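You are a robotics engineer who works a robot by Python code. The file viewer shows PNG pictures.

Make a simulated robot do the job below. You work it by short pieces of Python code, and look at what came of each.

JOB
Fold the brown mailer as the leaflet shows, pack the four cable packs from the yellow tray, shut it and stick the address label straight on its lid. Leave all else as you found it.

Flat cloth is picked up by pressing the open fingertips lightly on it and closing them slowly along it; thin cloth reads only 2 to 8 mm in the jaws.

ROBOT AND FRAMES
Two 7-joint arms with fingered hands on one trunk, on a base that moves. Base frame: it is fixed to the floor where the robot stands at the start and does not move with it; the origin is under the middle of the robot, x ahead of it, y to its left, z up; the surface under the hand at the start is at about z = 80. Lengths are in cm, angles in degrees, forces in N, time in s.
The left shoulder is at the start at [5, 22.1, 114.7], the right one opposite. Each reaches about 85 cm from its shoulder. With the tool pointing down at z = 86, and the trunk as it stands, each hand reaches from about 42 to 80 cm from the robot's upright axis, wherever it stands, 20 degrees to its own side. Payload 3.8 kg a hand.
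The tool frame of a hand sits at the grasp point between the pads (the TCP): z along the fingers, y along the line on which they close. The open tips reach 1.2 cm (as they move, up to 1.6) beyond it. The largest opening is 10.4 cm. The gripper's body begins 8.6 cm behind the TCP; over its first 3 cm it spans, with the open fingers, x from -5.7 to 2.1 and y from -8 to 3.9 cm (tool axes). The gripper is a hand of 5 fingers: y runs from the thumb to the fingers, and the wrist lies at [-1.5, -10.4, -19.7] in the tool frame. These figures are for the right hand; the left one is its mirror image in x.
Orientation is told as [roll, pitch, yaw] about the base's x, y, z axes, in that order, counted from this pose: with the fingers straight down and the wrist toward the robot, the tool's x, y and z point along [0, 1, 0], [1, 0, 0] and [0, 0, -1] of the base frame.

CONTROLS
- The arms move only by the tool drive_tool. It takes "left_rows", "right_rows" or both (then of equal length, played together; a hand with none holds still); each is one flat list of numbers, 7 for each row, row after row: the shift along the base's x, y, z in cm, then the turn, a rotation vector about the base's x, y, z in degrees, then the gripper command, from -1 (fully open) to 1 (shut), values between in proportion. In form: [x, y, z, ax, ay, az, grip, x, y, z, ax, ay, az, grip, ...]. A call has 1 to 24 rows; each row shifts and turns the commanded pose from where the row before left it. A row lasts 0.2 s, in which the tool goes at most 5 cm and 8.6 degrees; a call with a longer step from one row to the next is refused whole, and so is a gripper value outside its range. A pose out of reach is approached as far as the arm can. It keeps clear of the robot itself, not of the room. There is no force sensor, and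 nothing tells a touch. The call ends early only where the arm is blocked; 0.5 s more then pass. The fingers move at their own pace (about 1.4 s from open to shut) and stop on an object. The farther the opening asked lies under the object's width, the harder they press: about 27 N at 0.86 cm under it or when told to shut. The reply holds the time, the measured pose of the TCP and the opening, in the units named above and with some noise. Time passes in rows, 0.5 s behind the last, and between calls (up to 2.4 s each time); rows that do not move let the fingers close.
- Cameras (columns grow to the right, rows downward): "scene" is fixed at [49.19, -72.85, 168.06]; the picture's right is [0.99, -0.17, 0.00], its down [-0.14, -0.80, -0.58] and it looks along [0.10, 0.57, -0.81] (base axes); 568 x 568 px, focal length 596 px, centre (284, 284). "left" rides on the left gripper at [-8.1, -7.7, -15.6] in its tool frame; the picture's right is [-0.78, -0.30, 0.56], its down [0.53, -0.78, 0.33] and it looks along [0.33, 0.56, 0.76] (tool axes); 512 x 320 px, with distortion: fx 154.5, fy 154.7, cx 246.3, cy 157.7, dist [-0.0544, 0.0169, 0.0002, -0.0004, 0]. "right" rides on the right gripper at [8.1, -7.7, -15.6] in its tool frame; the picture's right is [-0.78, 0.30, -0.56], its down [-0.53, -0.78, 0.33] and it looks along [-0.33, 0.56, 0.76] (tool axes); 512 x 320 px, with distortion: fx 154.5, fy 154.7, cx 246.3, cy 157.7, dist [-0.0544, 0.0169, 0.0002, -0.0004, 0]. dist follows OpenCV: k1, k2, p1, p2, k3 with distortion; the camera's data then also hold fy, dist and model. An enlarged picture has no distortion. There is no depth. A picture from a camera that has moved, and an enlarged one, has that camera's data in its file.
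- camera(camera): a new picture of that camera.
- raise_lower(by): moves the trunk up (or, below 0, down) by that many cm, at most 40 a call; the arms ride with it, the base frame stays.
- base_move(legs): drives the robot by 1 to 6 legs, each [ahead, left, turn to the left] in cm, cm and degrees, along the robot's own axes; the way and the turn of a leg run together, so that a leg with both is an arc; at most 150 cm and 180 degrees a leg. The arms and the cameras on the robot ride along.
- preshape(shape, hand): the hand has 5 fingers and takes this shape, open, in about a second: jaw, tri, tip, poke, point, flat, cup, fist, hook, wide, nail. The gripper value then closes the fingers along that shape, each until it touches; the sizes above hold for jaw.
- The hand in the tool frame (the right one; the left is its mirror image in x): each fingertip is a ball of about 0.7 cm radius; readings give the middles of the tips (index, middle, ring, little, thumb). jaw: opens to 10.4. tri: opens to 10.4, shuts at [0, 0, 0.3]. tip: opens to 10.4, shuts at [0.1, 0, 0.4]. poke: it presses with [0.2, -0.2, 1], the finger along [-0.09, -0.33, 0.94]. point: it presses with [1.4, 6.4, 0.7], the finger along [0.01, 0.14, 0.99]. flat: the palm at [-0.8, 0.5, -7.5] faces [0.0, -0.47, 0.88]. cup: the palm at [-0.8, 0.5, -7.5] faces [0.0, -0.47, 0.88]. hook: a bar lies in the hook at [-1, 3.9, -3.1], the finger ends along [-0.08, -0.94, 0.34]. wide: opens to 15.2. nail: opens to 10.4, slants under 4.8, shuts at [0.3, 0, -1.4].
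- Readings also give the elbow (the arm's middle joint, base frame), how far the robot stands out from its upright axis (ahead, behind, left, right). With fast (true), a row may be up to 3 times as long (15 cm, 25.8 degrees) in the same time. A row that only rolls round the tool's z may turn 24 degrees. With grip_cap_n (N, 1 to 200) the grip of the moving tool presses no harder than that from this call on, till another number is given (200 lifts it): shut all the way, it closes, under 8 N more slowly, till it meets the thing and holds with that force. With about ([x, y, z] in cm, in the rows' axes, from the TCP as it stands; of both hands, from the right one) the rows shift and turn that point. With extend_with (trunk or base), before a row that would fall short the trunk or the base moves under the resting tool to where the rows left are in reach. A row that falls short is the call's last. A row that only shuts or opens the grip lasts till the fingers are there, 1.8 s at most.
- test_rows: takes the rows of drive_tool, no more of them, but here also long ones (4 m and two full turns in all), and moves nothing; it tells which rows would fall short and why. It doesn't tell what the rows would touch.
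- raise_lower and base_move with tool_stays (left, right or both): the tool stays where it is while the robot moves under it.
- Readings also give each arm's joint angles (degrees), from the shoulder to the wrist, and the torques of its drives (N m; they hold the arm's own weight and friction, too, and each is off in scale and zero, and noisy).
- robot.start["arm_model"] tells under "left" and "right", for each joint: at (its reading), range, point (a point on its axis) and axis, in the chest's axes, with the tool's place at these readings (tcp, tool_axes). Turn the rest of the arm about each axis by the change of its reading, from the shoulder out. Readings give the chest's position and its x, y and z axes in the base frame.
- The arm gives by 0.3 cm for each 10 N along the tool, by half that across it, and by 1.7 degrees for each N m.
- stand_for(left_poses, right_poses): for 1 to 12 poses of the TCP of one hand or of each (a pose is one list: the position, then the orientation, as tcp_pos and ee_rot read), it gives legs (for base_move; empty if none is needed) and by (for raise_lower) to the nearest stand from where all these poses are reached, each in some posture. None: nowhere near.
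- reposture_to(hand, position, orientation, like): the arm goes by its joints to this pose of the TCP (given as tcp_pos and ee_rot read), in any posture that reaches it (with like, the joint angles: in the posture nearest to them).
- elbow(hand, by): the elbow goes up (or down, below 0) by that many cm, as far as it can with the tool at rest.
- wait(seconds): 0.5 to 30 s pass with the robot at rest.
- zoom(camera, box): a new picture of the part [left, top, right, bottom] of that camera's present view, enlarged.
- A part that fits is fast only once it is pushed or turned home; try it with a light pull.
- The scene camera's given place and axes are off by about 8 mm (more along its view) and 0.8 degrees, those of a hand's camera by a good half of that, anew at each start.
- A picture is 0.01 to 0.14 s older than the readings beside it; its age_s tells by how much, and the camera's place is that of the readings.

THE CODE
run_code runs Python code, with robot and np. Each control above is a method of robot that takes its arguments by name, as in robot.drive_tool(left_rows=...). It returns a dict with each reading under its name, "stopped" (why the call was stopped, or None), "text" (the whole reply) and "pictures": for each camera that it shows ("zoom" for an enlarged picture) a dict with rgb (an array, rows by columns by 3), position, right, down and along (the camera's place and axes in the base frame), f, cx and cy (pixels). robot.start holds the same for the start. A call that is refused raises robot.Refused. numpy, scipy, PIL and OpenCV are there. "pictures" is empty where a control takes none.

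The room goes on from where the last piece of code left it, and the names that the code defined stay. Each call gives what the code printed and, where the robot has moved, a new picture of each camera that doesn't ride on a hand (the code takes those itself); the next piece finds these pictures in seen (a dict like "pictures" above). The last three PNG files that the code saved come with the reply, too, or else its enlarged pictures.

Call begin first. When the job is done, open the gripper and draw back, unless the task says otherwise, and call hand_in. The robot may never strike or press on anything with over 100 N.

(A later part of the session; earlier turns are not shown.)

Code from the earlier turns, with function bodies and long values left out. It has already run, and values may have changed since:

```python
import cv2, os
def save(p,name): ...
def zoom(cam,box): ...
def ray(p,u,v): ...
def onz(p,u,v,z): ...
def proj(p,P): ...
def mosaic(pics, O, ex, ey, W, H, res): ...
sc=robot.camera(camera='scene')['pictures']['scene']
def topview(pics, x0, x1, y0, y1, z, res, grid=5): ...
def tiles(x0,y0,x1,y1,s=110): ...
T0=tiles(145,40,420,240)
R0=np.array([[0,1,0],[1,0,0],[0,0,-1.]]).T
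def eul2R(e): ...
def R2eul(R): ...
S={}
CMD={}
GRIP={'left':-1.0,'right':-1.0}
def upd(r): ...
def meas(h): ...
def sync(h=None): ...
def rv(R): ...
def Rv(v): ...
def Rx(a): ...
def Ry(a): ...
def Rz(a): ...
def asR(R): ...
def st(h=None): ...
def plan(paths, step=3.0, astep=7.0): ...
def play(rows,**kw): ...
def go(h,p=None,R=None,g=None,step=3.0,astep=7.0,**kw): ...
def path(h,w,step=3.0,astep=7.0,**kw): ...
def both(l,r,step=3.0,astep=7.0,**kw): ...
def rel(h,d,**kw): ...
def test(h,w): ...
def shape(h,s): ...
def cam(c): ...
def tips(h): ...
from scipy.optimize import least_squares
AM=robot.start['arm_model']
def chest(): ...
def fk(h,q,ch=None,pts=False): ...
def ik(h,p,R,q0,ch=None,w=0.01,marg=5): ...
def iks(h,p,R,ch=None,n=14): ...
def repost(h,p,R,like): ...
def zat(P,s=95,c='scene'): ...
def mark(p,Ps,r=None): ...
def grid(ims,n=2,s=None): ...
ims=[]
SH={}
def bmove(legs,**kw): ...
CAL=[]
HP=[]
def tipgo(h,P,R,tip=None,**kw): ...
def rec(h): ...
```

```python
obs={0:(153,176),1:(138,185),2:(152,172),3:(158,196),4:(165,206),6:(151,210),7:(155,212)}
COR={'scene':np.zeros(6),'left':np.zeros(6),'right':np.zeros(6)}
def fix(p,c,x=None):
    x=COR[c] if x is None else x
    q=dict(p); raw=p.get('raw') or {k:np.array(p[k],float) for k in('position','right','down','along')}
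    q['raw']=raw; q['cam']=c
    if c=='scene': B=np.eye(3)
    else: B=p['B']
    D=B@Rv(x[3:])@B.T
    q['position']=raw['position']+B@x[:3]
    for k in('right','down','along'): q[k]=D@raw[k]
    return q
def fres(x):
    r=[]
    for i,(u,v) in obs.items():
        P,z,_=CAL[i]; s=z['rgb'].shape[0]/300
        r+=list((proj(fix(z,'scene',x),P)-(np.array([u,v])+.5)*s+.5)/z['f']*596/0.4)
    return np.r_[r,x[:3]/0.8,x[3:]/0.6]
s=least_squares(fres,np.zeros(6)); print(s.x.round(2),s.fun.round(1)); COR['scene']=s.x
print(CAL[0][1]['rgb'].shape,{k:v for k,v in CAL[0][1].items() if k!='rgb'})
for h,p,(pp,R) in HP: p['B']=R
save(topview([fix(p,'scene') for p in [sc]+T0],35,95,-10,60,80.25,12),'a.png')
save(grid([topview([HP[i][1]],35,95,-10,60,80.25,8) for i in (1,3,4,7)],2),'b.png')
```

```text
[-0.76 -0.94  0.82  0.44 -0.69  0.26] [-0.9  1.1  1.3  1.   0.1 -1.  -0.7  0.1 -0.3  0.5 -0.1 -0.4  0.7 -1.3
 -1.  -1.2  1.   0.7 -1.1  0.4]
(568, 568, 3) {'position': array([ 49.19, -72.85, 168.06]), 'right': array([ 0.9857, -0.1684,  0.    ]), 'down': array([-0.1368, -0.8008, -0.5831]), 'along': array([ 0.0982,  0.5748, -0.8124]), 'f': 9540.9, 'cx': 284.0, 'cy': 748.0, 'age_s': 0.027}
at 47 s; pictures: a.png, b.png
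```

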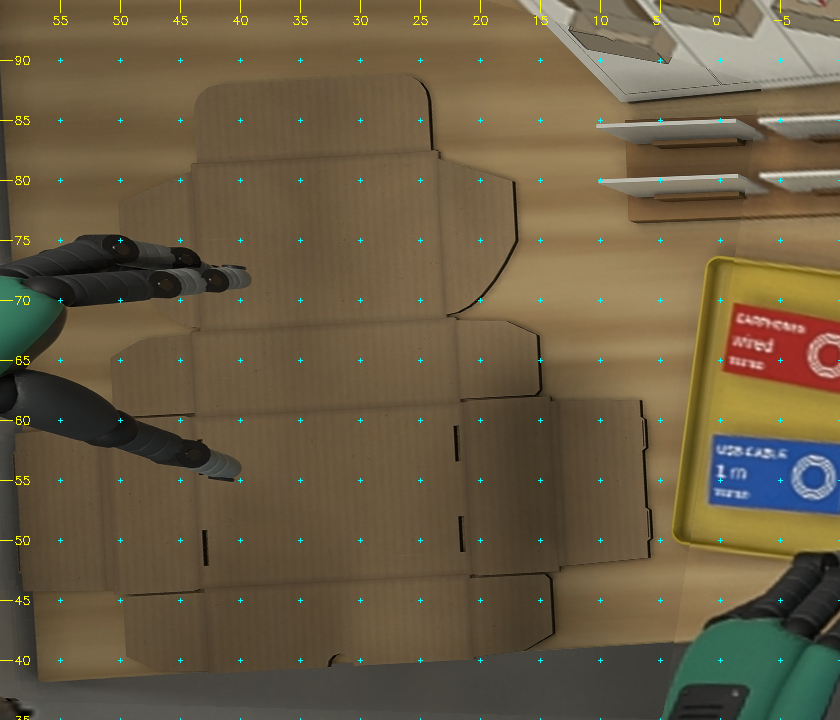

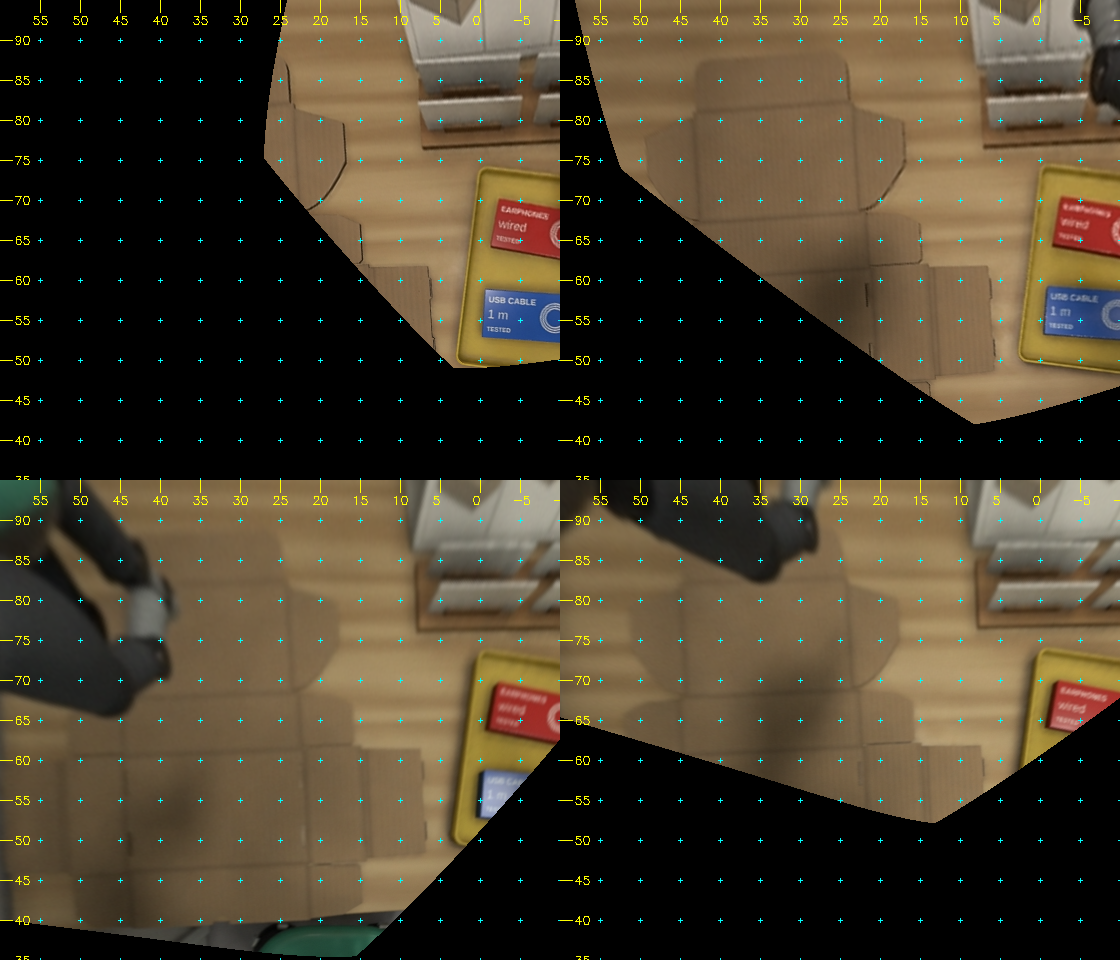

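```python
def jac(h,q,P):
    m=AM[h]; J=[]
    p0,R0_=fk(h,q)
    loc=R0_.T@(P-p0)
    for i in range(7):
        d=np.array(q,float); d[i]+=0.01; p1,R1=fk(h,d); J.append((p1+R1@loc-P)/np.radians(0.01)/100)
    return np.array(J)
def force(h,t0,P=None):
    P=tips(h)[0] if P is None else P
    J=jac(h,S[h+'_joint angles'],P); dt=np.array(S[h+'_joint torques'])-t0
    W=np.array([1,1,1,1,2,2,2.])[:,None]
    return -np.linalg.lstsq(J*W,dt*W[:,0],rcond=None)[0]
TIPL=np.array(S['left_fingertips'][0]); print(TIPL)
tipgo('left',[66,30,84],[0,0,0]); tipgo('left',[66,30,82.2],[0,0,0],step=0.5)
t0=np.array(S['left_joint torques'])
for z in np.arange(82.0,80.1,-0.2):
    tipgo('left',[66,30,z],[0,0,0],tip=TIPL)
    F=force('left',t0)
    print(round(z,1),tips('left')[0].round(2),(meas('left')[0]-CMD['left'][0]).round(2),S['left_fingertips'][0],F.round(1))
    if F[2]>10: break
tipgo('left',[66,30,86],[0,0,0],tip=TIPL)
```

```text
[-1.25  6.03  0.26]
82.0 [66.07 29.73 82.27] [ 0.07 -0.25  0.28] [-1.25, 6.03, 0.26] [ 0.7 -0.1 -0.4]
81.8 [65.89 29.73 81.98] [-0.11 -0.25  0.19] [-1.25, 6.03, 0.26] [ 2.1 -0.9 -1.6]
81.6 [65.85 29.79 81.83] [-0.15 -0.19  0.24] [-1.25, 6.03, 0.26] [ 2.4 -0.9 -1.7]
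81.4 [65.98 29.78 81.64] [-0.02 -0.2   0.25] [-1.25, 6.03, 0.26] [ 0.7 -0.2 -0.5]
81.2 [66.08 29.7  81.39] [ 0.08 -0.28  0.2 ] [-1.25, 6.03, 0.26] [ 1.  -0.1 -0.8]
81.0 [66.11 29.9  81.14] [ 0.11 -0.08  0.15] [-1.25, 6.03, 0.26] [ 1.5 -0.1 -1.3]
80.8 [66.16 29.94 80.96] [ 0.16 -0.04  0.17] [-1.25, 6.03, 0.26] [ 0.9  0.  -0.9]
80.6 [66.05 29.92 80.96] [ 0.05 -0.06  0.35] [-1.25, 6.03, 0.26] [ 3.3 -1.2 -0.7]
80.4 [66.35 29.61 80.83] [ 0.05 -0.21  0.15] [-1.41, 6.33, -0.02] [ 2.1 -1.  -1.2]
80.2 [66.27 29.76 80.73] [-0.02 -0.05  0.24] [-1.41, 6.33, -0.02] [ 1.8 -0.8  0.7]
at 57 s; pictures: scene
```

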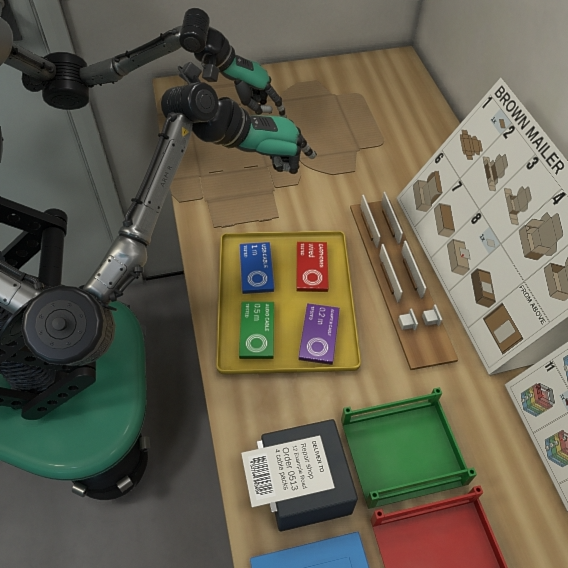

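```python
def shot(c,box=None):
    if box is None: p=cam(c)
    else:
        r=upd(robot.zoom(camera=c,box=[float(b) for b in box])); p=r['pictures']['zoom']
    if c!='scene': p['B']=meas(c)[1]
    return fix(p,c)
HP2=[]
tipgo('left',[66,30,100],[0,0,0]); go('left',[50,33,104],[0,0,0])
for P,e in [([55,0,94],[0,0,30]),([57,8,93],[0,0,45]),([66,6,93],[0,0,60]),([52,6,98],[0,15,30])]:
    go('right',P,e); upd(robot.wait(seconds=0.5)); HP2.append(('right',shot('right'))); st('right')
go('right',[52,-14,98],[0,0,10])
for P,e in [([50,33,95],[0,0,0]),([55,36,92],[0,0,-20]),([52,28,97],[0,0,20]),([62,34,97],[0,15,-10])]:
    go('left',P,e); upd(robot.wait(seconds=0.5)); HP2.append(('left',shot('left'))); st('left')
go('left',[50,33,112],[0,-20,0])
T1=[fix(p,'scene') for p in tiles(145,40,420,240)]
save(grid([topview([p],35,95,-10,60,80.25,5) for h,p in HP2],4),'a.png')
save(topview(T1,35,95,0,62,80.25,18),'b.png')
```

```text
right p [54.9  -0.13 93.89] e [ 0.4 -0.2 30.3] err [-0.1  -0.13 -0.11] [0.4 0.  0.3] gap 0.05 point q [66, 42, -54, 110, 55, -76, 27] elb [28.0, -32.0, 104.0]
right p [56.93  7.9  92.96] e [ 0.3 -0.1 45.1] err [-0.07 -0.1  -0.04] [0.3 0.1 0.1] gap 0.05 point q [69, 28, -58, 97, 58, -72, 12] elb [31.0, -26.0, 103.0]
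right p [66.04  5.77 93.07] e [ 0.2  0.3 60.2] err [ 0.04 -0.23  0.07] [-0.2  0.3  0.2] gap 0.05 point q [78, 17, -55, 63, 74, -71, -26] elb [34.0, -21.0, 106.0]
right p [52.01  5.98 97.72] e [ 0.1 15.  30.4] err [ 0.01 -0.02 -0.28] [0.1 0.  0.4] gap 0.05 point q [80, 26, -60, 100, 63, -95, 33] elb [34.0, -25.0, 107.0]
STOPPED stopped in row 2 (left hand): the arm was blocked; the commanded pose is now the measured one
Traceback (most recent call last):
  File "code12", line 14, in <module>
    go('left',P,e); upd(robot.wait(seconds=0.5)); HP2.append(('left',shot('left'))); st('left')
    ~~^^^^^^^^^^^^
  File "code6", line 51, in go
    def go(h,p=None,R=None,g=None,step=3.0,astep=7.0,**kw): return play(plan({h:[(p,R,g)]},step,astep),**kw)
                                                                   ~~~~^^^^^^^^^^^^^^^^^^^^^^^^^^^^^^^^^^^^^
  File "code6", line 49, in play
    raise RuntimeError('stopped')
RuntimeError: stopped
at 70 s; pictures: scene
```

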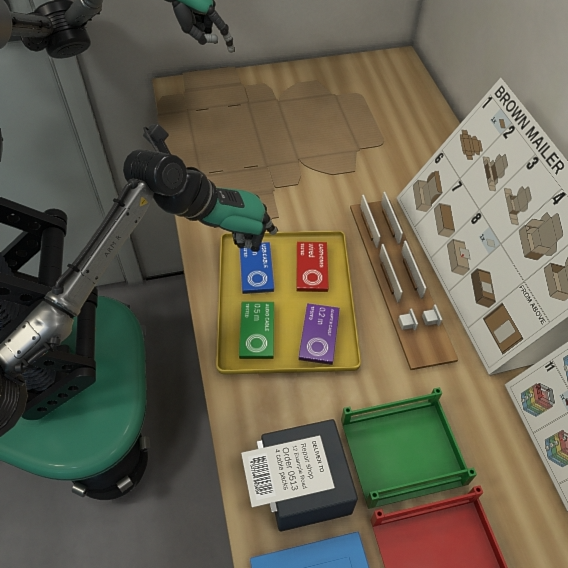

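```python
st(); print(S['stands out'],S['robot x, y, heading'],S['left_joint torques'],S['left_elbow'])
print(fk('left',S['left_joint angles'],pts=True)[2].round(1))
save(zoom('scene',[0,0,200,200]),'a.png')
```

```text
left p [ 49.83  32.42 102.72] e [ 0.3  0.  -0.2] err [0. 0. 0.] [0. 0. 0.] gap 9.61 point q [44, 42, -11, 126, 44, -109, 32] elb [22.0, 49.0, 99.0]
right p [ 52.12 -14.37  98.09] e [ 0.   0.1 10.3] err [ 0.12 -0.37  0.09] [-0.   0.1  0.3] gap 0.05 point q [64, 66, -46, 122, 61, -78, 39] elb [19.0, -40.0, 109.0]
[56.7, 33.9, 49.0, 55.7] [1.97, 7.96, -0.1] [9.77, 5.98, 4.81, 2.39, -0.63, 0.5, -0.01] [21.95, 49.39, 98.84]
[[  7.   23.  114.8]
 [  7.   29.9 114.8]
 [ 10.8  35.7 109.6]
 [ 22.2  49.1  98.7]
 [ 29.5  45.2 105.9]
 [ 39.4  33.8 122.3]
 [ 42.7  33.8 117.9]]
at 70 s; pictures: a.png
```

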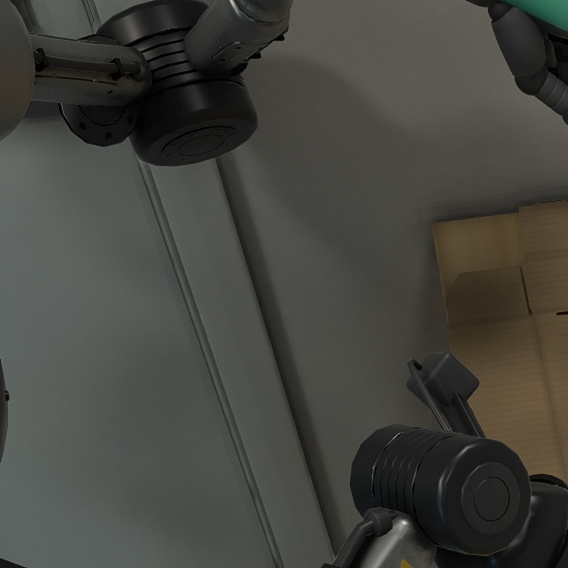

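```python
go('left',[58,24,100],[0,-15,0],step=2); st('left'); print(S['stands out'])
bmove([[0,-5,0]]); st()
ELB=45.0
def predict(h,rows):
    q=np.array(S[h+'_joint angles'],float); p,R=CMD[h][0].copy(),CMD[h][1].copy(); out=[]
    for i,w in enumerate(rows):
        p=p+np.array(w[:3]); R=Rv(w[3:6])@R
        if i%2==1 or i==len(rows)-1:
            q,e=ik(h,p,R,q,w=0.004,marg=6); P=fk(h,q,pts=True)[2]; out.append((i,e,P[3],P[5],q))
    return out
def play(rows,guard=True,**kw):
    hs=list(rows); n=len(rows[hs[0]]); B=24
    if 'left' in hs and guard and n>1:
        pr=predict('left',rows['left']); my=max(o[2][1] for o in pr); e0=S['left_elbow'][1]
        if my>ELB and my>e0+0.3: raise RuntimeError('elbow guard %.1f'%my)
        if max(o[3][1] for o in pr)>49: raise RuntimeError('wrist guard')
        if my>ELB-4: B=3
        elif my>ELB-8: B=8
    for i in range(0,n,B):
        a={h+'_rows':[float(x) for r in rows[h][i:i+B] for x in r] for h in hs}
        r=upd(robot.drive_tool(**a,**kw))
        for h in hs:
            for w in rows[h][i:i+B]:
                CMD[h]=(CMD[h][0]+np.array(w[:3]),Rv(w[3:6])@CMD[h][1]); GRIP[h]=w[6]
        if r['stopped']:
            print('STOPPED',r['stopped']); 
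            for h in hs: sync(h)
            raise RuntimeError('stopped')
        if 'left' in hs and guard and S['left_elbow'][1]>ELB+1.5: raise RuntimeError('elbow out %s'%S['left_elbow'])
    return r
for P,e in [([52,28,94],[0,-10,0]),([57,34,92],[0,-10,-20]),([56,26,97],[0,0,20]),([64,32,97],[0,10,-10])]:
    go('left',P,e); upd(robot.wait(seconds=0.5)); HP2.append(('left',shot('left'))); st('left')
go('left',[54,28,114],[0,-35,0]); st('left')
T1=[fix(p,'scene') for p in tiles(145,40,420,240)]
save(grid([topview([p],35,95,-10,60,80.25,5) for h,p in HP2],4),'a.png')
save(topview(T1,35,95,0,62,80.25,18),'b.png')
```

```text
STOPPED stopped in row 2 (left hand): the arm was blocked; the commanded pose is now the measured one
Traceback (most recent call last):
  File "code14", line 2, in <module>
    go('left',[58,24,100],[0,-15,0],step=2); st('left'); print(S['stands out'])
    ~~^^^^^^^^^^^^^^^^^^^^^^^^^^^^^^^^^^^^^
  File "code6", line 51, in go
    def go(h,p=None,R=None,g=None,step=3.0,astep=7.0,**kw): return play(plan({h:[(p,R,g)]},step,astep),**kw)
                                                                   ~~~~^^^^^^^^^^^^^^^^^^^^^^^^^^^^^^^^^^^^^
  File "code6", line 49, in play
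    raise RuntimeError('stopped')
RuntimeError: stopped
at 70 s; pictures: scene
```

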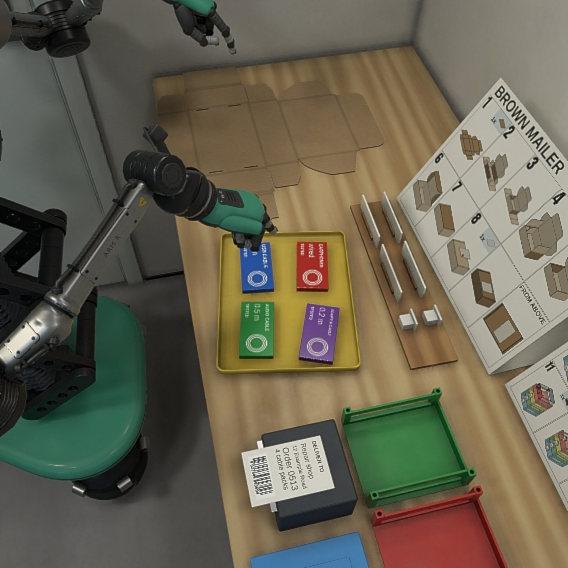

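```python
st(); print(S['stands out'],S['left_joint torques'])
bmove([[0,-8,0]]); st(); print(S['left_joint torques'])
```

```text
left p [ 50.18  32.07 102.4 ] e [ 0.3 -0.3 -0.3] err [0. 0. 0.] [0. 0. 0.] gap 9.61 point q [44, 42, -12, 126, 44, -108, 33] elb [22.0, 50.0, 99.0]
right p [ 52.07 -14.39  98.12] e [ 0.1  0.1 10.3] err [ 0.07 -0.39  0.12] [0.1 0.1 0.3] gap 0.05 point q [64, 66, -46, 122, 61, -78, 39] elb [19.0, -40.0, 109.0]
[56.7, 33.9, 49.0, 55.7] [9.84, 5.8, 4.68, 2.58, -0.63, 0.57, -0.02]
base [1.98, 0.07, 0.1] out [56.7, 33.9, 49.0, 55.7]
left p [ 50.28  24.04 102.4 ] e [ 0.3 -0.3 -0.3] err [0. 0. 0.] [0. 0. 0.] gap 9.61 point q [44, 42, -12, 126, 44, -108, 33] elb [22.0, 41.0, 99.0]
right p [ 52.09 -22.44  98.14] e [ 0.1  0.1 10.3] err [0. 0. 0.] [0. 0. 0.] gap 0.05 point q [64, 66, -46, 122, 61, -78, 39] elb [20.0, -48.0, 109.0]
[10.9, 4.67, 4.29, 2.46, -0.75, 0.4, -0.01]
at 72 s; pictures: scene
```

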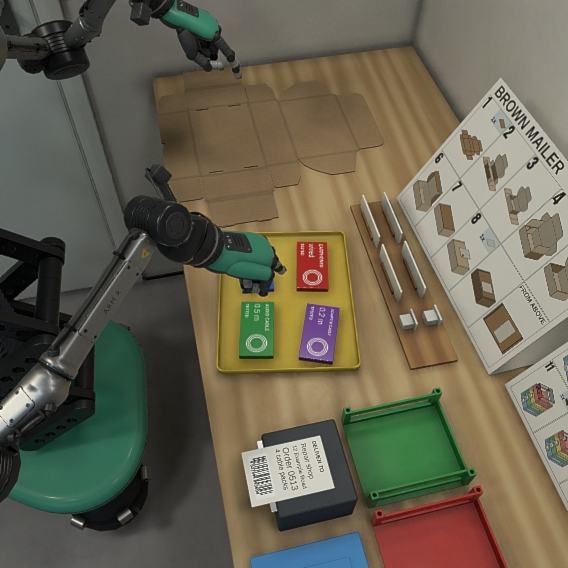

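```python
ELB=44.0
def predict(h,rows):
    q=np.array(S[h+'_joint angles'],float); p,R=CMD[h][0].copy(),CMD[h][1].copy(); out=[]
    for i,w in enumerate(rows):
        p=p+np.array(w[:3]); R=Rv(w[3:6])@R
        if i%2==1 or i==len(rows)-1:
            q,e=ik(h,p,R,q,w=0.004,marg=8); P=fk(h,q,pts=True)[2]; out.append((i,e,P[3],P[5],q))
    return out
def play(rows,guard=True,**kw):
    hs=list(rows); n=len(rows[hs[0]]); B=24
    if 'left' in hs and guard and n>1:
        pr=predict('left',rows['left']); my=max(o[2][1] for o in pr); e0=S['left_elbow'][1]
        if my>ELB and my>e0+0.3: raise RuntimeError('elbow guard %.1f'%my)
        if max(o[3][1] for o in pr)>48: raise RuntimeError('wrist guard')
        if my>ELB-4: B=3
        elif my>ELB-8: B=8
    for i in range(0,n,B):
        a={h+'_rows':[float(x) for r in rows[h][i:i+B] for x in r] for h in hs}
        r=upd(robot.drive_tool(**a,**kw))
        for h in hs:
            for w in rows[h][i:i+B]:
                CMD[h]=(CMD[h][0]+np.array(w[:3]),Rv(w[3:6])@CMD[h][1]); GRIP[h]=w[6]
        if r['stopped']:
            print('STOPPED',r['stopped']); 
            for h in hs: sync(h)
            raise RuntimeError('stopped')
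        if 'left' in hs and guard and S['left_elbow'][1]>ELB+1.5: raise RuntimeError('elbow out %s'%S['left_elbow'])
    return r
go('left',[56,24,97],[0,-15,0],step=2); st('left'); print(S['stands out'])
for P,e in [([54,28,94],[0,-10,0]),([57,32,92],[0,-10,-10]),([56,26,97],[0,0,20]),([64,32,97],[0,5,0])]:
    go('left',P,e); upd(robot.wait(seconds=0.5)); HP2.append(('left',shot('left'))); st('left')
go('left',[58,26,116],[0,-45,0]); st('left')
T1=[fix(p,'scene') for p in tiles(145,40,420,240)]
save(grid([topview([p],35,95,-10,60,80.25,5) for h,p in HP2],4),'a.png')
save(topview(T1,35,95,0,62,80.25,18),'b.png')
```

```text
left p [55.86 24.2  96.89] e [  0.  -14.9  -0.3] err [-0.14  0.2  -0.11] [ 0.   0.1 -0.3] gap 9.61 point q [31, 44, -14, 125, 29, -82, 33] elb [18.0, 42.0, 96.0]
[60.9, 33.9, 49.9, 55.5]
left p [53.82 28.06 93.98] e [ 0.  -9.5  0.1] err [-0.18  0.06 -0.02] [-0.   0.5  0.1] gap 9.61 point q [22, 49, -6, 125, 36, -80, 30] elb [15.0, 44.0, 97.0]
Traceback (most recent call last):
  File "code16", line 32, in <module>
    go('left',P,e); upd(robot.wait(seconds=0.5)); HP2.append(('left',shot('left'))); st('left')
    ~~^^^^^^^^^^^^
  File "code6", line 51, in go
    def go(h,p=None,R=None,g=None,step=3.0,astep=7.0,**kw): return play(plan({h:[(p,R,g)]},step,astep),**kw)
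                                                                   ~~~~^^^^^^^^^^^^^^^^^^^^^^^^^^^^^^^^^^^^^
  File "code16", line 14, in play
    if my>ELB and my>e0+0.3: raise RuntimeError('elbow guard %.1f'%my)
                             ^^^^^^^^^^^^^^^^^^^^^^^^^^^^^^^^^^^^^^^^^
RuntimeError: elbow guard 44.6
at 76 s; pictures: scene
```

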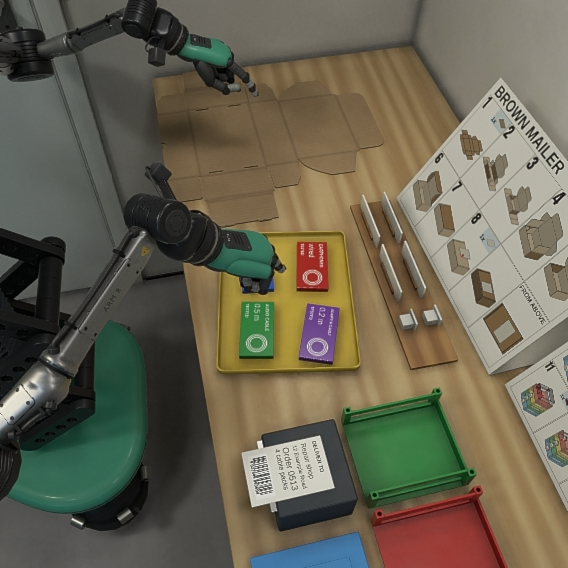

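```python
def elbow(h,by):
    r=upd(robot.elbow(hand=h,by=by)); 
    if r['stopped']: print('STOPPED',r['stopped'])
    st(h)
elbow('left',-8); print(S['stands out'])
for P,e in [([57,32,92],[0,-10,-10]),([56,26,97],[0,0,20]),([64,32,97],[0,5,0])]:
    go('left',P,e); upd(robot.wait(seconds=0.5)); HP2.append(('left',shot('left'))); st('left')
go('left',[60,26,114],[0,-45,0]); st('left')
T1=[fix(p,'scene') for p in tiles(145,40,420,240)]
save(grid([topview([p],35,95,-10,60,80.25,5) for h,p in HP2],4),'a.png')
save(topview(T1,35,95,0,62,80.25,18),'b.png')
```

```text
left p [53.77 28.07 94.08] e [-0.1 -9.6  0.1] err [-0.23  0.07  0.08] [-0.1  0.4  0.1] gap 9.61 point q [22, 23, 5, 125, 22, -91, 9] elb [16.0, 34.0, 89.0]
[58.9, 33.9, 40.1, 55.6]
left p [56.79 32.03 91.88] e [ -0.1  -9.8 -10. ] err [-0.21  0.03 -0.12] [-0.1  0.2 -0. ] gap 9.61 point q [23, 26, 10, 113, 35, -83, -6] elb [17.0, 35.0, 91.0]
left p [55.79 26.06 97.1 ] e [-0.4  0.1 20. ] err [-0.21  0.06  0.1 ] [-0.4 -0.   0. ] gap 9.61 point q [40, 19, -8, 115, 8, -110, 28] elb [24.0, 31.0, 93.0]
left p [64.   32.32 97.05] e [-0.1  5.1  0. ] err [0.   0.32 0.05] [-0.1  0.1  0. ] gap 9.61 point q [54, 23, -4, 85, 24, -98, 2] elb [28.0, 34.0, 99.0]
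left p [ 59.76  26.13 114.14] e [  0.2 -45.    0. ] err [-0.24  0.13  0.14] [0.1 0.  0.1] gap 9.61 point q [37, 19, 3, 128, 14, -75, 10] elb [23.0, 32.0, 92.0]
at 84 s; pictures: scene, a.png, b.png
```

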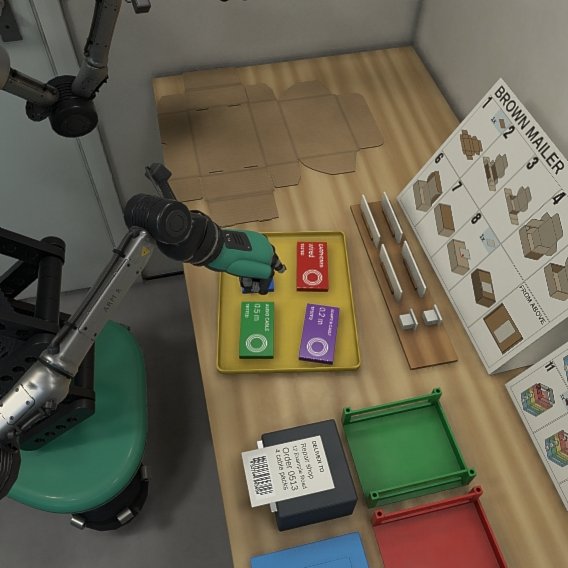

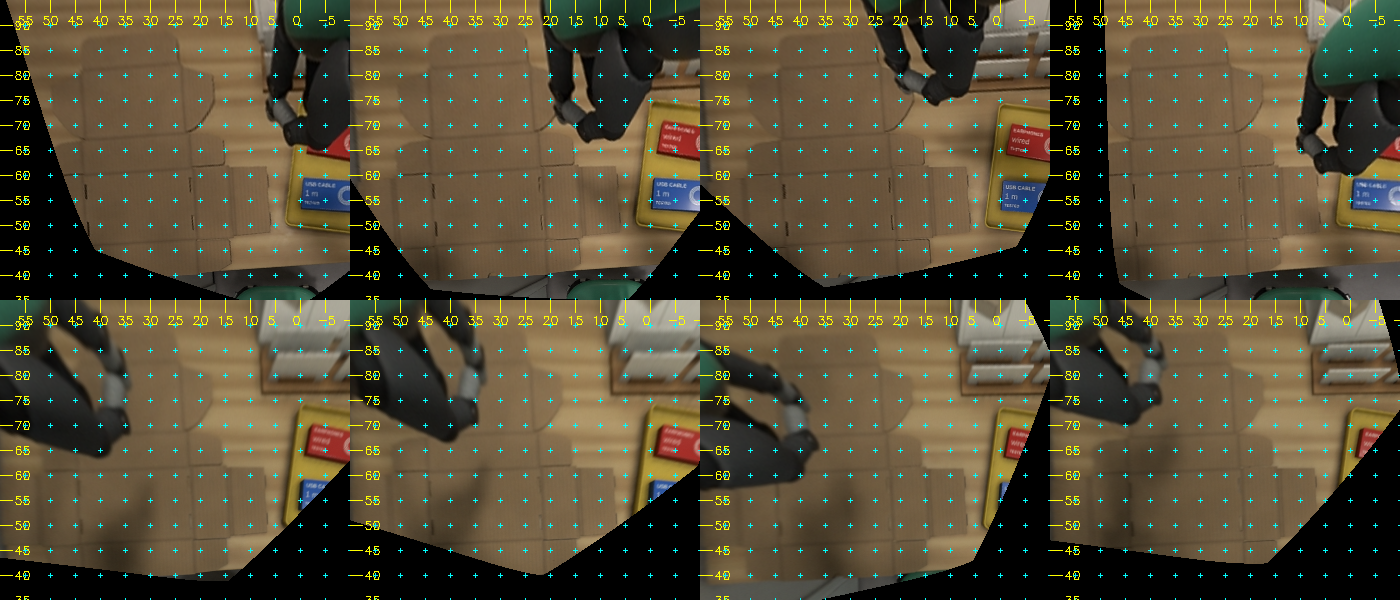

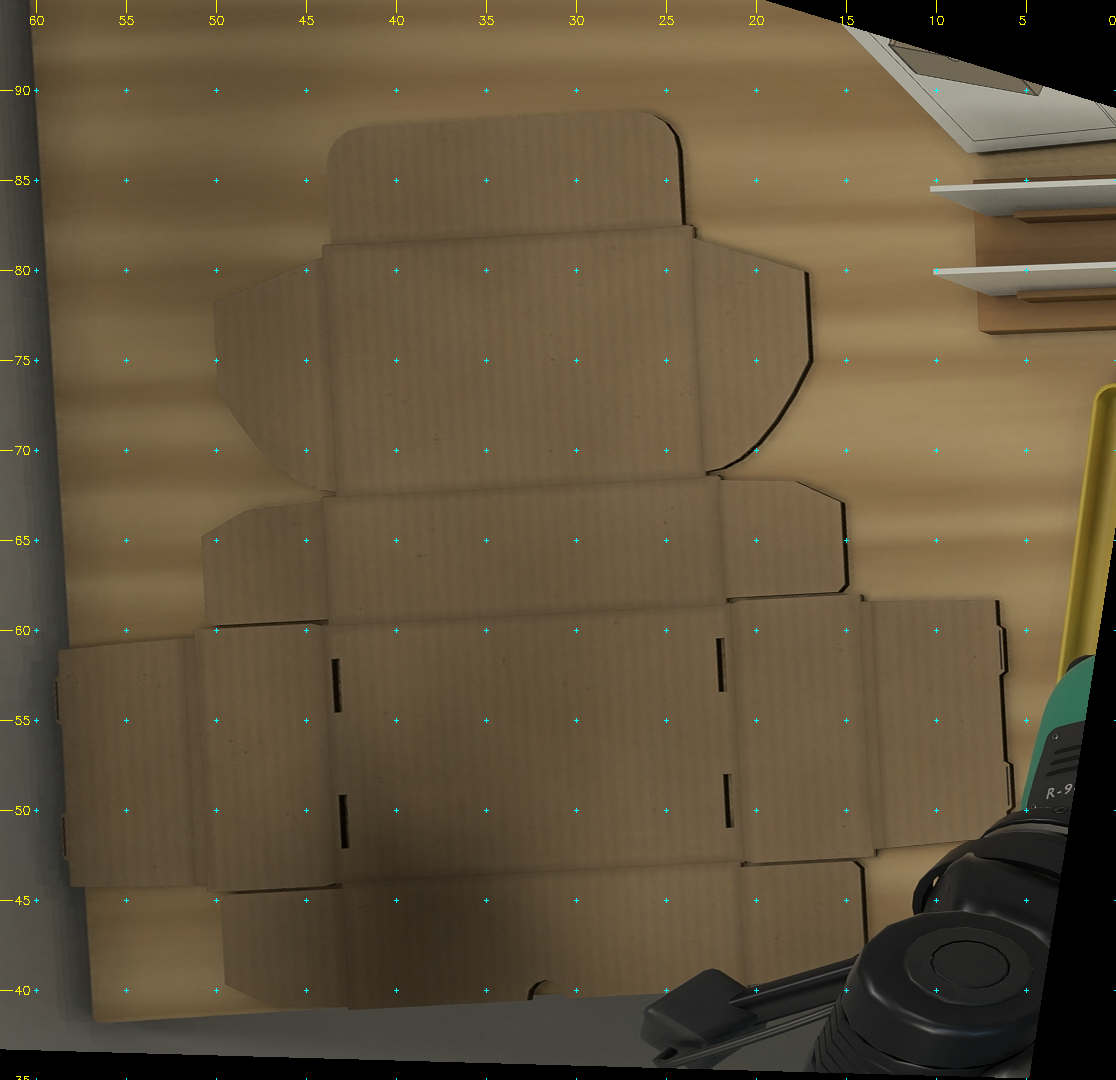

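```python
feat=[(721,665),(728,801),(336,685),(344,822),(722,478),(694,238),(808,273),(812,360),(843,503),(862,596),(999,601),(324,245),(214,303),(202,536),(327,497),(215,623),(224,892),(730,600),(745,865),(328,622),(342,885),(866,865),(670,120)]
FP=[np.array([95-v/18,62-u/18,80.25]) for u,v in feat]
def patch(pics,P,w,res=12):
    im=mosaic(pics,[P[0]+w,P[1]+w,P[2]],[0,-1,0],[-1,0,0],2*w,2*w,res)
    g=np.log(im.astype(np.float32).mean(2)+5); g=cv2.GaussianBlur(g,(0,0),2.0)-cv2.GaussianBlur(g,(0,0),7)
    return np.clip(g,-.08,.08),im
M=[]
for j,P in enumerate(FP):
    t,_=patch(T1,P,2.0)
    for k,(h,p) in enumerate(HP2):
        if np.linalg.norm(P-p['position'])>48: continue
        g,im=patch([p],P,3.5)
        if (im.sum(2)<60).mean()>0.01: continue
        c=cv2.matchTemplate(g,t,cv2.TM_CCOEFF_NORMED); _,mx,_,(a,b)=cv2.minMaxLoc(c)
        if mx<0.6 or min(a,b)<1 or max(a,b)>=c.shape[0]-1: continue
        Q=P+np.array([-(b-18)/12,-(a-18)/12,0]); M.append((j,k,proj(p,Q),mx,Q-P))
print(len(M),[sum(m[1]==k for m in M) for k in range(len(HP2))])
scf=fix(sc,'scene'); SUV=[proj(scf,P) for P in FP]
def bres(x):
    xs,xl,xr=x[:6],x[6:12],x[12:18]; r=list(fres(xs)); s_=fix(sc,'scene',xs)
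    PP=[onz(s_,u,v,80.25+x[18]) for u,v in SUV]
    cams=[fix(p,h,xl if h=='left' else xr) for h,p in HP2]
    for j,k,uv,mx,d in M: r+=list((proj(cams[k],PP[j])-uv)/0.9)
    return np.r_[r,xl[:3]/.4,xl[3:]/.4,xr[:3]/.4,xr[3:]/.4,x[18]/0.1]
s=least_squares(bres,np.r_[COR['scene'],np.zeros(13)],loss='soft_l1')
print(s.x.round(2).tolist(),np.median(abs(s.fun)),s.fun[:14].round(1))
COR['scene'],COR['left'],COR['right']=s.x[:6],s.x[6:12],s.x[12:18]
scf=fix(sc,'scene')
FP2=np.array([onz(scf,u,v,80.25) for u,v in SUV]); print((FP2-np.array(FP)).round(2)[:6]); print(FP2[:4].round(2))
```

```text
83 [10, 10, 9, 8, 14, 11, 10, 11]
[-1.09, -0.73, 1.05, 0.26, -0.93, 0.28, 0.04, -0.14, -0.17, -0.25, -1.38, -0.26, -0.09, -0.32, -0.27, 0.09, -0.04, 0.43, -0.04] 0.5298647042273943 [-1.1  1.3  1.1  1.8  0.1 -0.4  0.1  0.9  0.4 -0.  -0.2 -0.6  1.1 -1. ]
[[ 0.03 -0.1   0.  ]
 [ 0.03 -0.13  0.  ]
 [ 0.01 -0.2   0.  ]
 [ 0.02 -0.24  0.  ]
 [ 0.03 -0.05  0.  ]
 [ 0.05  0.01  0.  ]]
[[58.08 21.85 80.25]
 [50.53 21.42 80.25]
 [56.96 43.13 80.25]
 [49.36 42.65 80.25]]
at 84 s; pictures: none, as the robot has not moved
```

```python
BOX=[53.73,32.26,3.08]
def b2w(P,B=None):
    B=BOX if B is None else B
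    return np.asarray(P,float)@Rz(B[2]).T+np.array([B[0],B[1],80.0])
def w2b(P,B=None):
    B=BOX if B is None else B
    return (np.asarray(P,float)-np.array([B[0],B[1],80.0]))@Rz(B[2])
def boxview(pics,X0,X1,Y0,Y1,Z,res,gr=2):
    R=Rz(BOX[2]); im=mosaic(pics,b2w([X1,Y1,Z]),-R[:,1],-R[:,0],Y1-Y0,X1-X0,res).copy()
    for x in np.arange(np.ceil(X0/gr)*gr,X1,gr):
        v=int((X1-x)*res); cv2.putText(im,'%g'%x,(2,v+4),0,0.4,(255,255,0),1)
        for y in np.arange(np.ceil(Y0/gr)*gr,Y1,gr): cv2.circle(im,(int((Y1-y)*res),v),1,(0,255,255),-1)
    for y in np.arange(np.ceil(Y0/gr)*gr,Y1,gr): cv2.putText(im,'%g'%y,(int((Y1-y)*res)-8,12),0,0.4,(255,255,0),1)
    return im
TT=[fix(p,'scene') for p in T0]
im=boxview(TT,-16,37,-28,2,80.25-80,25)
save(np.clip((im.astype(float)-40)*2.0,0,255).astype(np.uint8),'a.png')
```

```text
at 84 s; pictures: a.png
```

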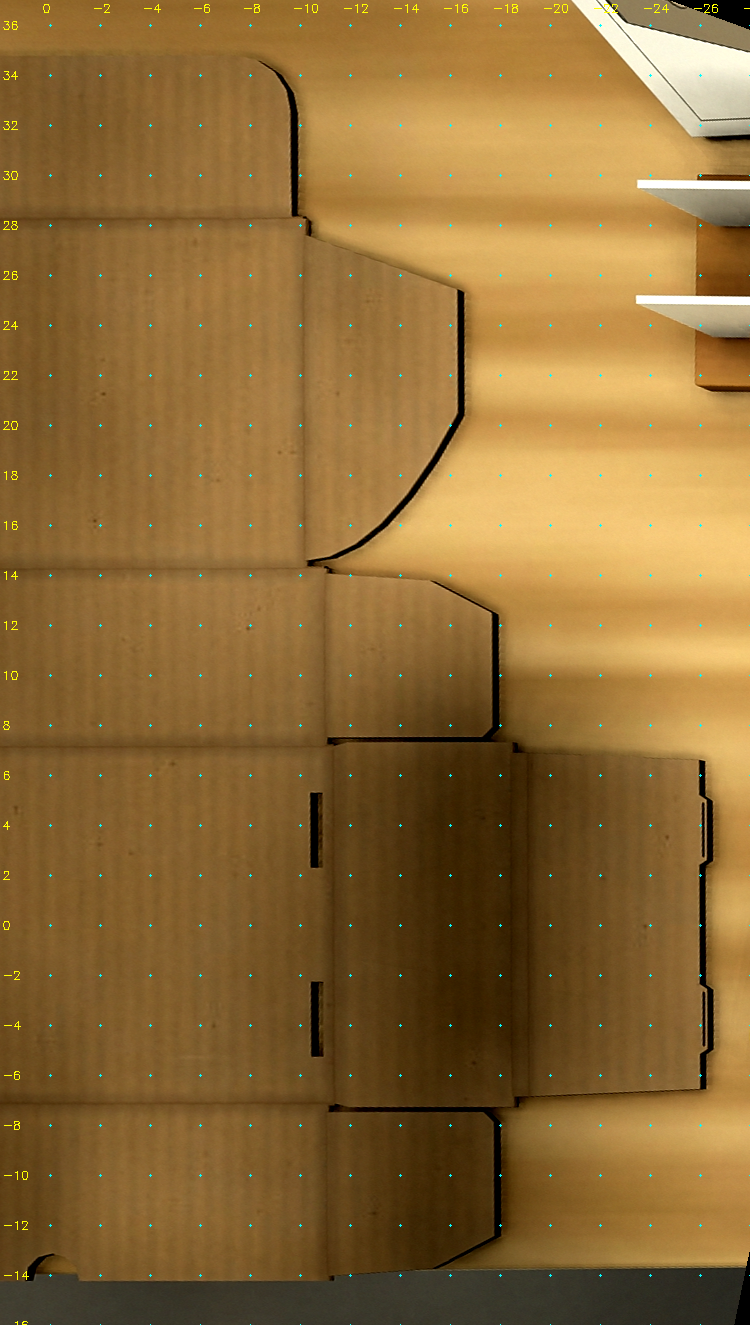

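```python
TH=0.27
def hinge(p,a,ang):
    T=np.eye(4); R=Rv(np.array(a,float)*ang); p=np.array(p,float); T[:3,:3]=R; T[:3,3]=p-R@p; return T
ANG=dict(F=0,B=0,L=0,T=0,FeR=0,FeL=0,BeR=0,BeL=0,SR=0,SL=0,tR=0,tL=0,iR=0,iL=0,DR=0,DL=0)
def frames(A=None):
    A=dict(ANG,**(A or {})); z=TH/2; T={'base':np.eye(4)}
    T['F']=hinge([-7.15,0,z],[0,1,0],A['F']); T['B']=hinge([7.15,0,z],[0,-1,0],A['B'])
    T['L']=T['B']@hinge([14.28,0,z],[0,-1,0],A['L']); T['T']=T['L']@hinge([28.3,0,z],[0,-1,0],A['T'])
    for s,n in((-1,'R'),(1,'L')):
        T['Fe'+n]=T['F']@hinge([0,s*11.0,z],[s,0,0],A['Fe'+n]); T['Be'+n]=T['B']@hinge([0,s*11.0,z],[s,0,0],A['Be'+n])
        T['S'+n]=hinge([0,s*11.3,z],[s,0,0],A['S'+n]); T['t'+n]=T['S'+n]@hinge([0,s*18.45,z],[s,0,0],A['t'+n]); T['i'+n]=T['t'+n]@hinge([0,s*19.1,z],[s,0,0],A['i'+n])
        T['D'+n]=T['L']@hinge([0,s*10.15,z],[s,0,0],A['D'+n])
    return T
POLY={'base':[(-7.15,-11.3),(7.15,-11.3),(7.15,11.3),(-7.15,11.3)],'F':[(-7.15,-11),(-14.2,-11),(-14.2,11),(-7.15,11)],'B':[(7.15,-11),(14.28,-11),(14.28,11),(7.15,11)],
'L':[(14.28,-10.15),(28.3,-10.15),(28.3,10.15),(14.28,10.15)],'T':[(28.3,-9.65),(32.5,-9.65),(34.1,-9),(34.8,-7.5),(34.8,7.5),(34.1,9),(32.5,9.65),(28.3,9.65)]}
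for s,n in((-1,'R'),(1,'L')):
    e=[(7.5,11),(7.5,17.3),(7.9,17.7),(12.5,17.7),(13.8,15.2),(14.1,11)]
    POLY['Be'+n]=[(x,s*y) for x,y in e]; POLY['Fe'+n]=[(-x,s*y) for x,y in e]
    POLY['S'+n]=[(-7.3,s*11.3),(-7.3,s*18.45),(7.3,s*18.45),(7.3,s*11.3)]
    POLY['t'+n]=[(-6.9,s*18.45),(-6.9,s*19.1),(6.9,s*19.1),(6.9,s*18.45)]
    POLY['i'+n]=[(x,s*y) for x,y in[(-6.9,19.1),(-6.6,26),(-5.2,26),(-5,26.3),(-2.6,26.3),(-2.4,26),(2.4,26),(2.6,26.3),(5,26.3),(5.2,26),(6.6,26),(6.9,19.1)]]
    POLY['D'+n]=[(x,s*y) for x,y in[(14.6,10.15),(14.9,11.6),(16,13.3),(18,14.9),(20.5,16.3),(25.4,16.3),(27.6,10.15)]]
def pp(name,X,Y,off=0,A=None,B=None):
    # world point at flat coords X,Y of a panel, off = distance from mid-plane toward the inner face
    return b2w((frames(A)[name]@np.array([X,Y,TH/2+off,1]))[:3],B)
def overlay(p,A=None,B=None,names=None,col=(0,255,255),im=None):
    im=p['rgb'].copy() if im is None else im; T=frames(A)
    for n,poly in POLY.items():
        if names and n not in names: continue
        Q=np.array([[x,y,TH/2,1] for x,y in poly]); Q=np.vstack([Q,Q[:1]]); Q=np.vstack([np.linspace(Q[i],Q[i+1],6) for i in range(len(Q)-1)])
        uv=proj(p,b2w((Q@T[n].T)[:,:3],B))
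        for a,b in zip(uv[:-1],uv[1:]):
            if max(abs(a).max(),abs(b).max())<5000: cv2.line(im,tuple((a*16).astype(int).tolist()),tuple((b*16).astype(int).tolist()),col,1,cv2.LINE_AA,4)
    return im
def ori(yaw,pitch=0,roll=0): return Rz(yaw)@Ry(pitch)@Rx(roll)
PT={'right':np.array([1.4,6.3,0.0]),'left':np.array([-1.4,6.3,0.0])}
c,C=chest()
for dx in (0,-8):
  for h,P,R in [('left',[37.5,33,79],ori(0,-70)),('left',[37.5,33,79],ori(20,-70)),('right',[37.5,26,79],ori(35,-70)),('left',[37.5,33,79],ori(10,-60)),('left',[46,33,85],ori(0,-30)),('right',[46,26,85],ori(35,-30)),('right',[52,26,81],ori(45,-10))]:
    o=iks(h,np.array(P)-R@PT[h],R,(c+[dx,0,0],C),8)
    print(dx,h,P,[(round(a),q.round().tolist(),e.round().tolist()) for a,q,e in o[:2]])
```

```text
0 left [37.5, 33, 79] []
0 left [37.5, 33, 79] []
0 right [37.5, 26, 79] []
0 left [37.5, 33, 79] []
0 left [46, 33, 85] []
0 right [46, 26, 85] []
0 right [52, 26, 81] []
-8 left [37.5, 33, 79] []
-8 left [37.5, 33, 79] []
-8 right [37.5, 26, 79] []
-8 left [37.5, 33, 79] []
-8 left [46, 33, 85] []
-8 right [46, 26, 85] []
-8 right [52, 26, 81] []
at 84 s; pictures: none, as the robot has not moved
```

```python
def ori(yaw,pitch=0,roll=0): return Rz(yaw)@Ry(pitch)@Rx(roll)@R0
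for dx in (0,-8):
  for h,P,R in [('left',[37.5,33,79],ori(0,-70)),('left',[37.5,33,79],ori(20,-70)),('right',[37.5,26,79],ori(35,-70)),('left',[37.5,33,79],ori(10,-60)),('left',[46,33,85],ori(0,-30)),('right',[46,26,85],ori(35,-30)),('right',[52,26,81],ori(45,-10))]:
    o=iks(h,np.array(P)-R@PT[h],R,(c+[dx,0,0],C),8)
    print(dx,h,P,[(round(a),q.round().astype(int).tolist(),e.round().astype(int).tolist()) for a,q,e in o[:2]])
```

```text
0 left [37.5, 33, 79] [(31, [-35, 40, -13, 92, 45, 67, -12], [-6, 40, 96]), (30, [-36, 16, 9, 92, 12, 56, 9], [-10, 31, 93])]
0 left [37.5, 33, 79] [(31, [-35, 20, -7, 97, 46, 63, -27], [-10, 32, 93]), (30, [-36, 9, 1, 97, 32, 57, -19], [-11, 27, 92])]
0 right [37.5, 26, 79] [(16, [3, -7, -59, 62, 27, 49, -34], [6, -16, 86]), (14, [1, -9, -54, 62, 19, 48, -30], [5, -15, 86])]
0 left [37.5, 33, 79] [(23, [-43, 5, 12, 107, 12, 39, 2], [-14, 25, 94]), (21, [-45, 17, 4, 107, 34, 44, -13], [-13, 31, 96])]
0 left [46, 33, 85] [(8, [-51, 42, 24, 136, -7, -19, 54], [-10, 43, 102]), (8, [-44, 28, 24, 136, 23, -21, 14], [-11, 37, 97])]
0 right [46, 26, 85] [(31, [49, 8, -87, 103, -19, -62, 70], [26, -23, 93]), (30, [42, 7, -81, 103, -21, -59, 63], [24, -23, 91])]
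0 right [52, 26, 81] [(29, [69, 6, -89, 87, 27, -52, 50], [33, -22, 101]), (15, [33, -8, -51, 87, 7, -62, 10], [21, -16, 90])]
-8 left [37.5, 33, 79] [(44, [-22, 38, -14, 87, 45, 58, -11], [-10, 40, 93]), (40, [-23, 17, 6, 87, 11, 49, 9], [-13, 31, 90])]
-8 left [37.5, 33, 79] [(40, [-23, 17, -6, 92, 46, 55, -29], [-13, 30, 89]), (34, [-8, 46, -43, 92, -98, -80, 138], [-5, 42, 93])]
-8 right [37.5, 26, 79] [(11, [14, -12, -54, 51, 25, 48, -26], [4, -14, 87]), (10, [12, -13, -50, 51, 18, 47, -23], [3, -13, 87])]
-8 left [37.5, 33, 79] [(35, [-31, 17, 3, 103, 36, 35, -17], [-16, 31, 91]), (35, [-31, 25, -2, 103, 49, 40, -25], [-15, 34, 92])]
-8 left [46, 33, 85] [(19, [-24, 33, 15, 125, 21, -29, 17], [-11, 39, 93]), (19, [-31, 55, 11, 125, -5, -27, 60], [-9, 46, 100])]
-8 right [46, 26, 85] [(30, [55, 7, -84, 91, -12, -51, 69], [21, -23, 95]), (28, [45, 5, -74, 91, -14, -49, 57], [17, -22, 92])]
-8 right [52, 26, 81] [(24, [74, 1, -89, 68, -140, 41, -142], [26, -19, 103]), (23, [70, 0, -83, 68, 38, -43, 34], [25, -19, 101])]
at 84 s; pictures: none, as the robot has not moved
```

```python
go('left',[58,30,98],ori(3,-10)); shape('left','jaw')
R=ori(3,0); P=b2w([1,0,0])
go('left',P+[0,0,6],R); go('left',P+[0,0,2.2],R,step=1); t0=np.array(S['left_joint torques']); st('left')
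go('left',P+[0,0,0.7],R,step=0.3); st('left'); print(tips('left').round(2),force('left',t0,meas('left')[0]).round(1))
go('left',b2w([1-4.0,-1.0,0.7]),R,step=0.5); st('left'); print(tips('left').round(2),force('left',t0,meas('left')[0]).round(1))
rel('left',[0,0,10],step=2)
def look(box=(145,40,400,295)): return shot('scene',box)
BOX=[*b2w([-4,-1,0])[:2],3.08]; print(BOX)
z=look(); save(overlay(z),'a.png')
```

```text
left p [54.78 32.34 81.97] e [-0.3  0.1  3.2] err [ 0.05  0.03 -0.23] [-0.3  0.1  0.2] gap 9.86 jaw q [17, 21, 6, 109, 20, -82, 4] elb [14.0, 33.0, 88.0]
left p [54.59 32.49 81.12] e [-0.2 -0.9  3.2] err [-0.14  0.18  0.42] [-0.2 -0.9  0.2] gap 9.84 jaw q [15, 21, 6, 108, 20, -79, 4] elb [13.0, 33.0, 88.0]
[[60.47 32.2  80.9 ]
 [60.3  33.86 80.91]
 [60.37 35.55 81.24]
 [59.66 36.99 83.01]
 [48.65 32.15 81.01]] [-0.3  0.4  9.9]
left p [50.71 31.31 81.1 ] e [-0.1 -0.7  3.2] err [-0.08  0.21  0.4 ] [-0.1 -0.7  0.2] gap 9.02 jaw q [8, 20, 8, 117, 19, -81, 6] elb [10.0, 33.0, 87.0]
[[56.56 31.1  80.87]
 [56.56 32.71 80.81]
 [56.49 34.37 81.21]
 [55.94 35.97 82.98]
 [44.97 30.94 80.89]] [5.2 0.9 9.8]
[np.float64(49.78950830841184), np.float64(31.04652349486085), 3.08]
at 95 s; pictures: scene, a.png
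```

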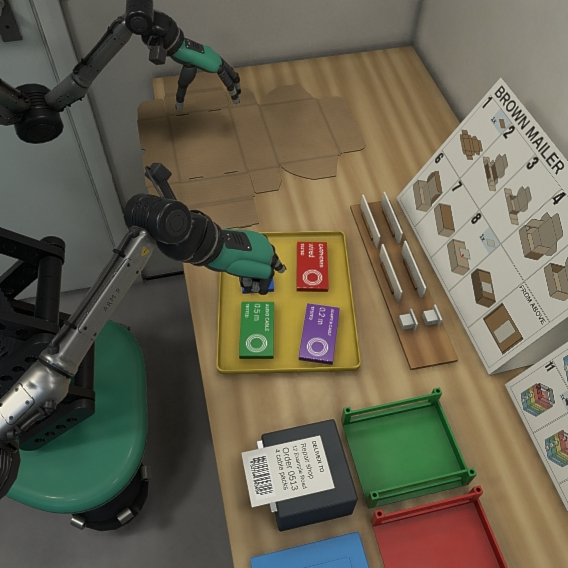

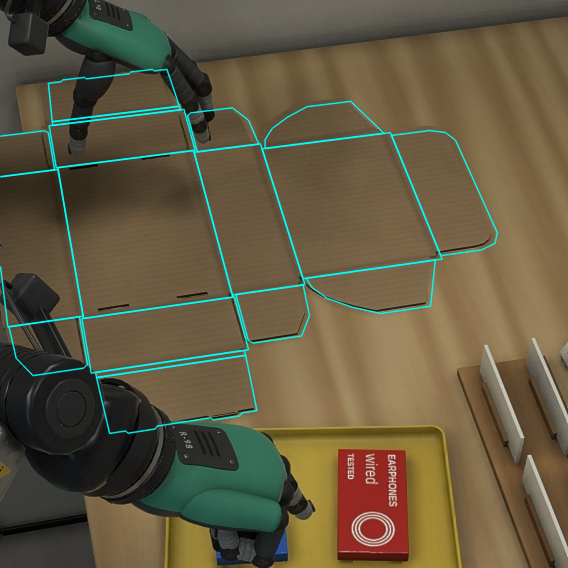

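```python
BOX=[49.75,31.1,3.7]
shape('left','point'); print(S['left_fingertips'][0])
def tw(h,P,R,g=None,tip=None): return (np.array(P,float)-R@(PT[h] if tip is None else np.array(tip)),R,g)
wl=[tw('left',[52,32,90],ori(3,-30)),tw('left',[42,32,87],ori(3,-60)),tw('left',[33.5,32,84],ori(3,-72)),tw('left',[33.5,32,78.3],ori(3,-72)),tw('left',[37.3,32,78.3],ori(3,-72))]
def show(h,w):
    for o in predict(h,plan({h:w},6,14)[h]): print(o[0],round(o[1],2),'elb',o[2].round(),'wr',o[3].round(),o[4].round())
show('left',wl); print(test('left',wl))
wr=[([52,0,95],ori(35,0)),(b2w([2.5,-5,8]),ori(50,0)),(b2w([2.5,-5,0.8]),ori(50,0))]
show('right',wr); print(test('right',wr))
```

```text
[-1.41, 6.55, -0.14]
1 0.0 elb [ 3. 30. 87.] wr [ 31.  33. 103.] [ -7.  14.  19. 136.  22. -67.  -0.]
3 0.01 elb [-9. 29. 92.] wr [23. 34. 93.] [-33.  12.  21. 136.  29. -21.  -7.]
5 0.01 elb [-14.  31.  96.] wr [16. 34. 82.] [-45.  16.  13. 121.  23.  26.  -1.]
7 0.0 elb [-14.  30.  97.] wr [ 9. 34. 74.] [-48.  15.   9. 106.  18.  57.   2.]
9 0.0 elb [-10.  30.  92.] wr [13. 34. 68.] [-34.  15.   5.  90.  16.  60.   3.]
every row is in reach
left fingertips at the last pose, as now bent (base frame): [[37.1, 32.1, 78.4], [29.9, 34.2, 73.1], [29.0, 35.6, 73.1], [28.7, 36.9, 73.1], [34.1, 31.7, 76.8]]
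1 0.0 elb [ 26. -43. 106.] wr [ 43. -17. 116.] [ 67.  50. -54. 120.  56. -80.  37.]
3 0.0 elb [ 31. -35. 104.] wr [ 44.  -7. 115.] [ 71.  33. -61. 111.  52. -79.  33.]
5 0.0 elb [ 34. -27. 104.] wr [ 45.   3. 112.] [ 73.  16. -68.  97.  47. -75.  32.]
7 0.0 elb [ 34. -18. 104.] wr [ 46.  12. 109.] [ 74.  -3. -72.  76.  46. -68.  27.]
9 0.0 elb [ 32. -12. 104.] wr [ 47.  17. 104.] [ 72. -14. -75.  58.  45. -59.  21.]
10 0.0 elb [ 32. -12. 102.] wr [ 47.  17. 101.] [ 69. -15. -77.  55.  44. -54.  20.]
every row is in reach
right fingertips at the last pose, as now bent (base frame): [[55.3, 31.7, 80.4], [52.8, 25.2, 86.4], [53.9, 24.1, 87.0], [54.8, 23.3, 87.4], [53.1, 29.9, 83.4]]
at 98 s; pictures: scene
```

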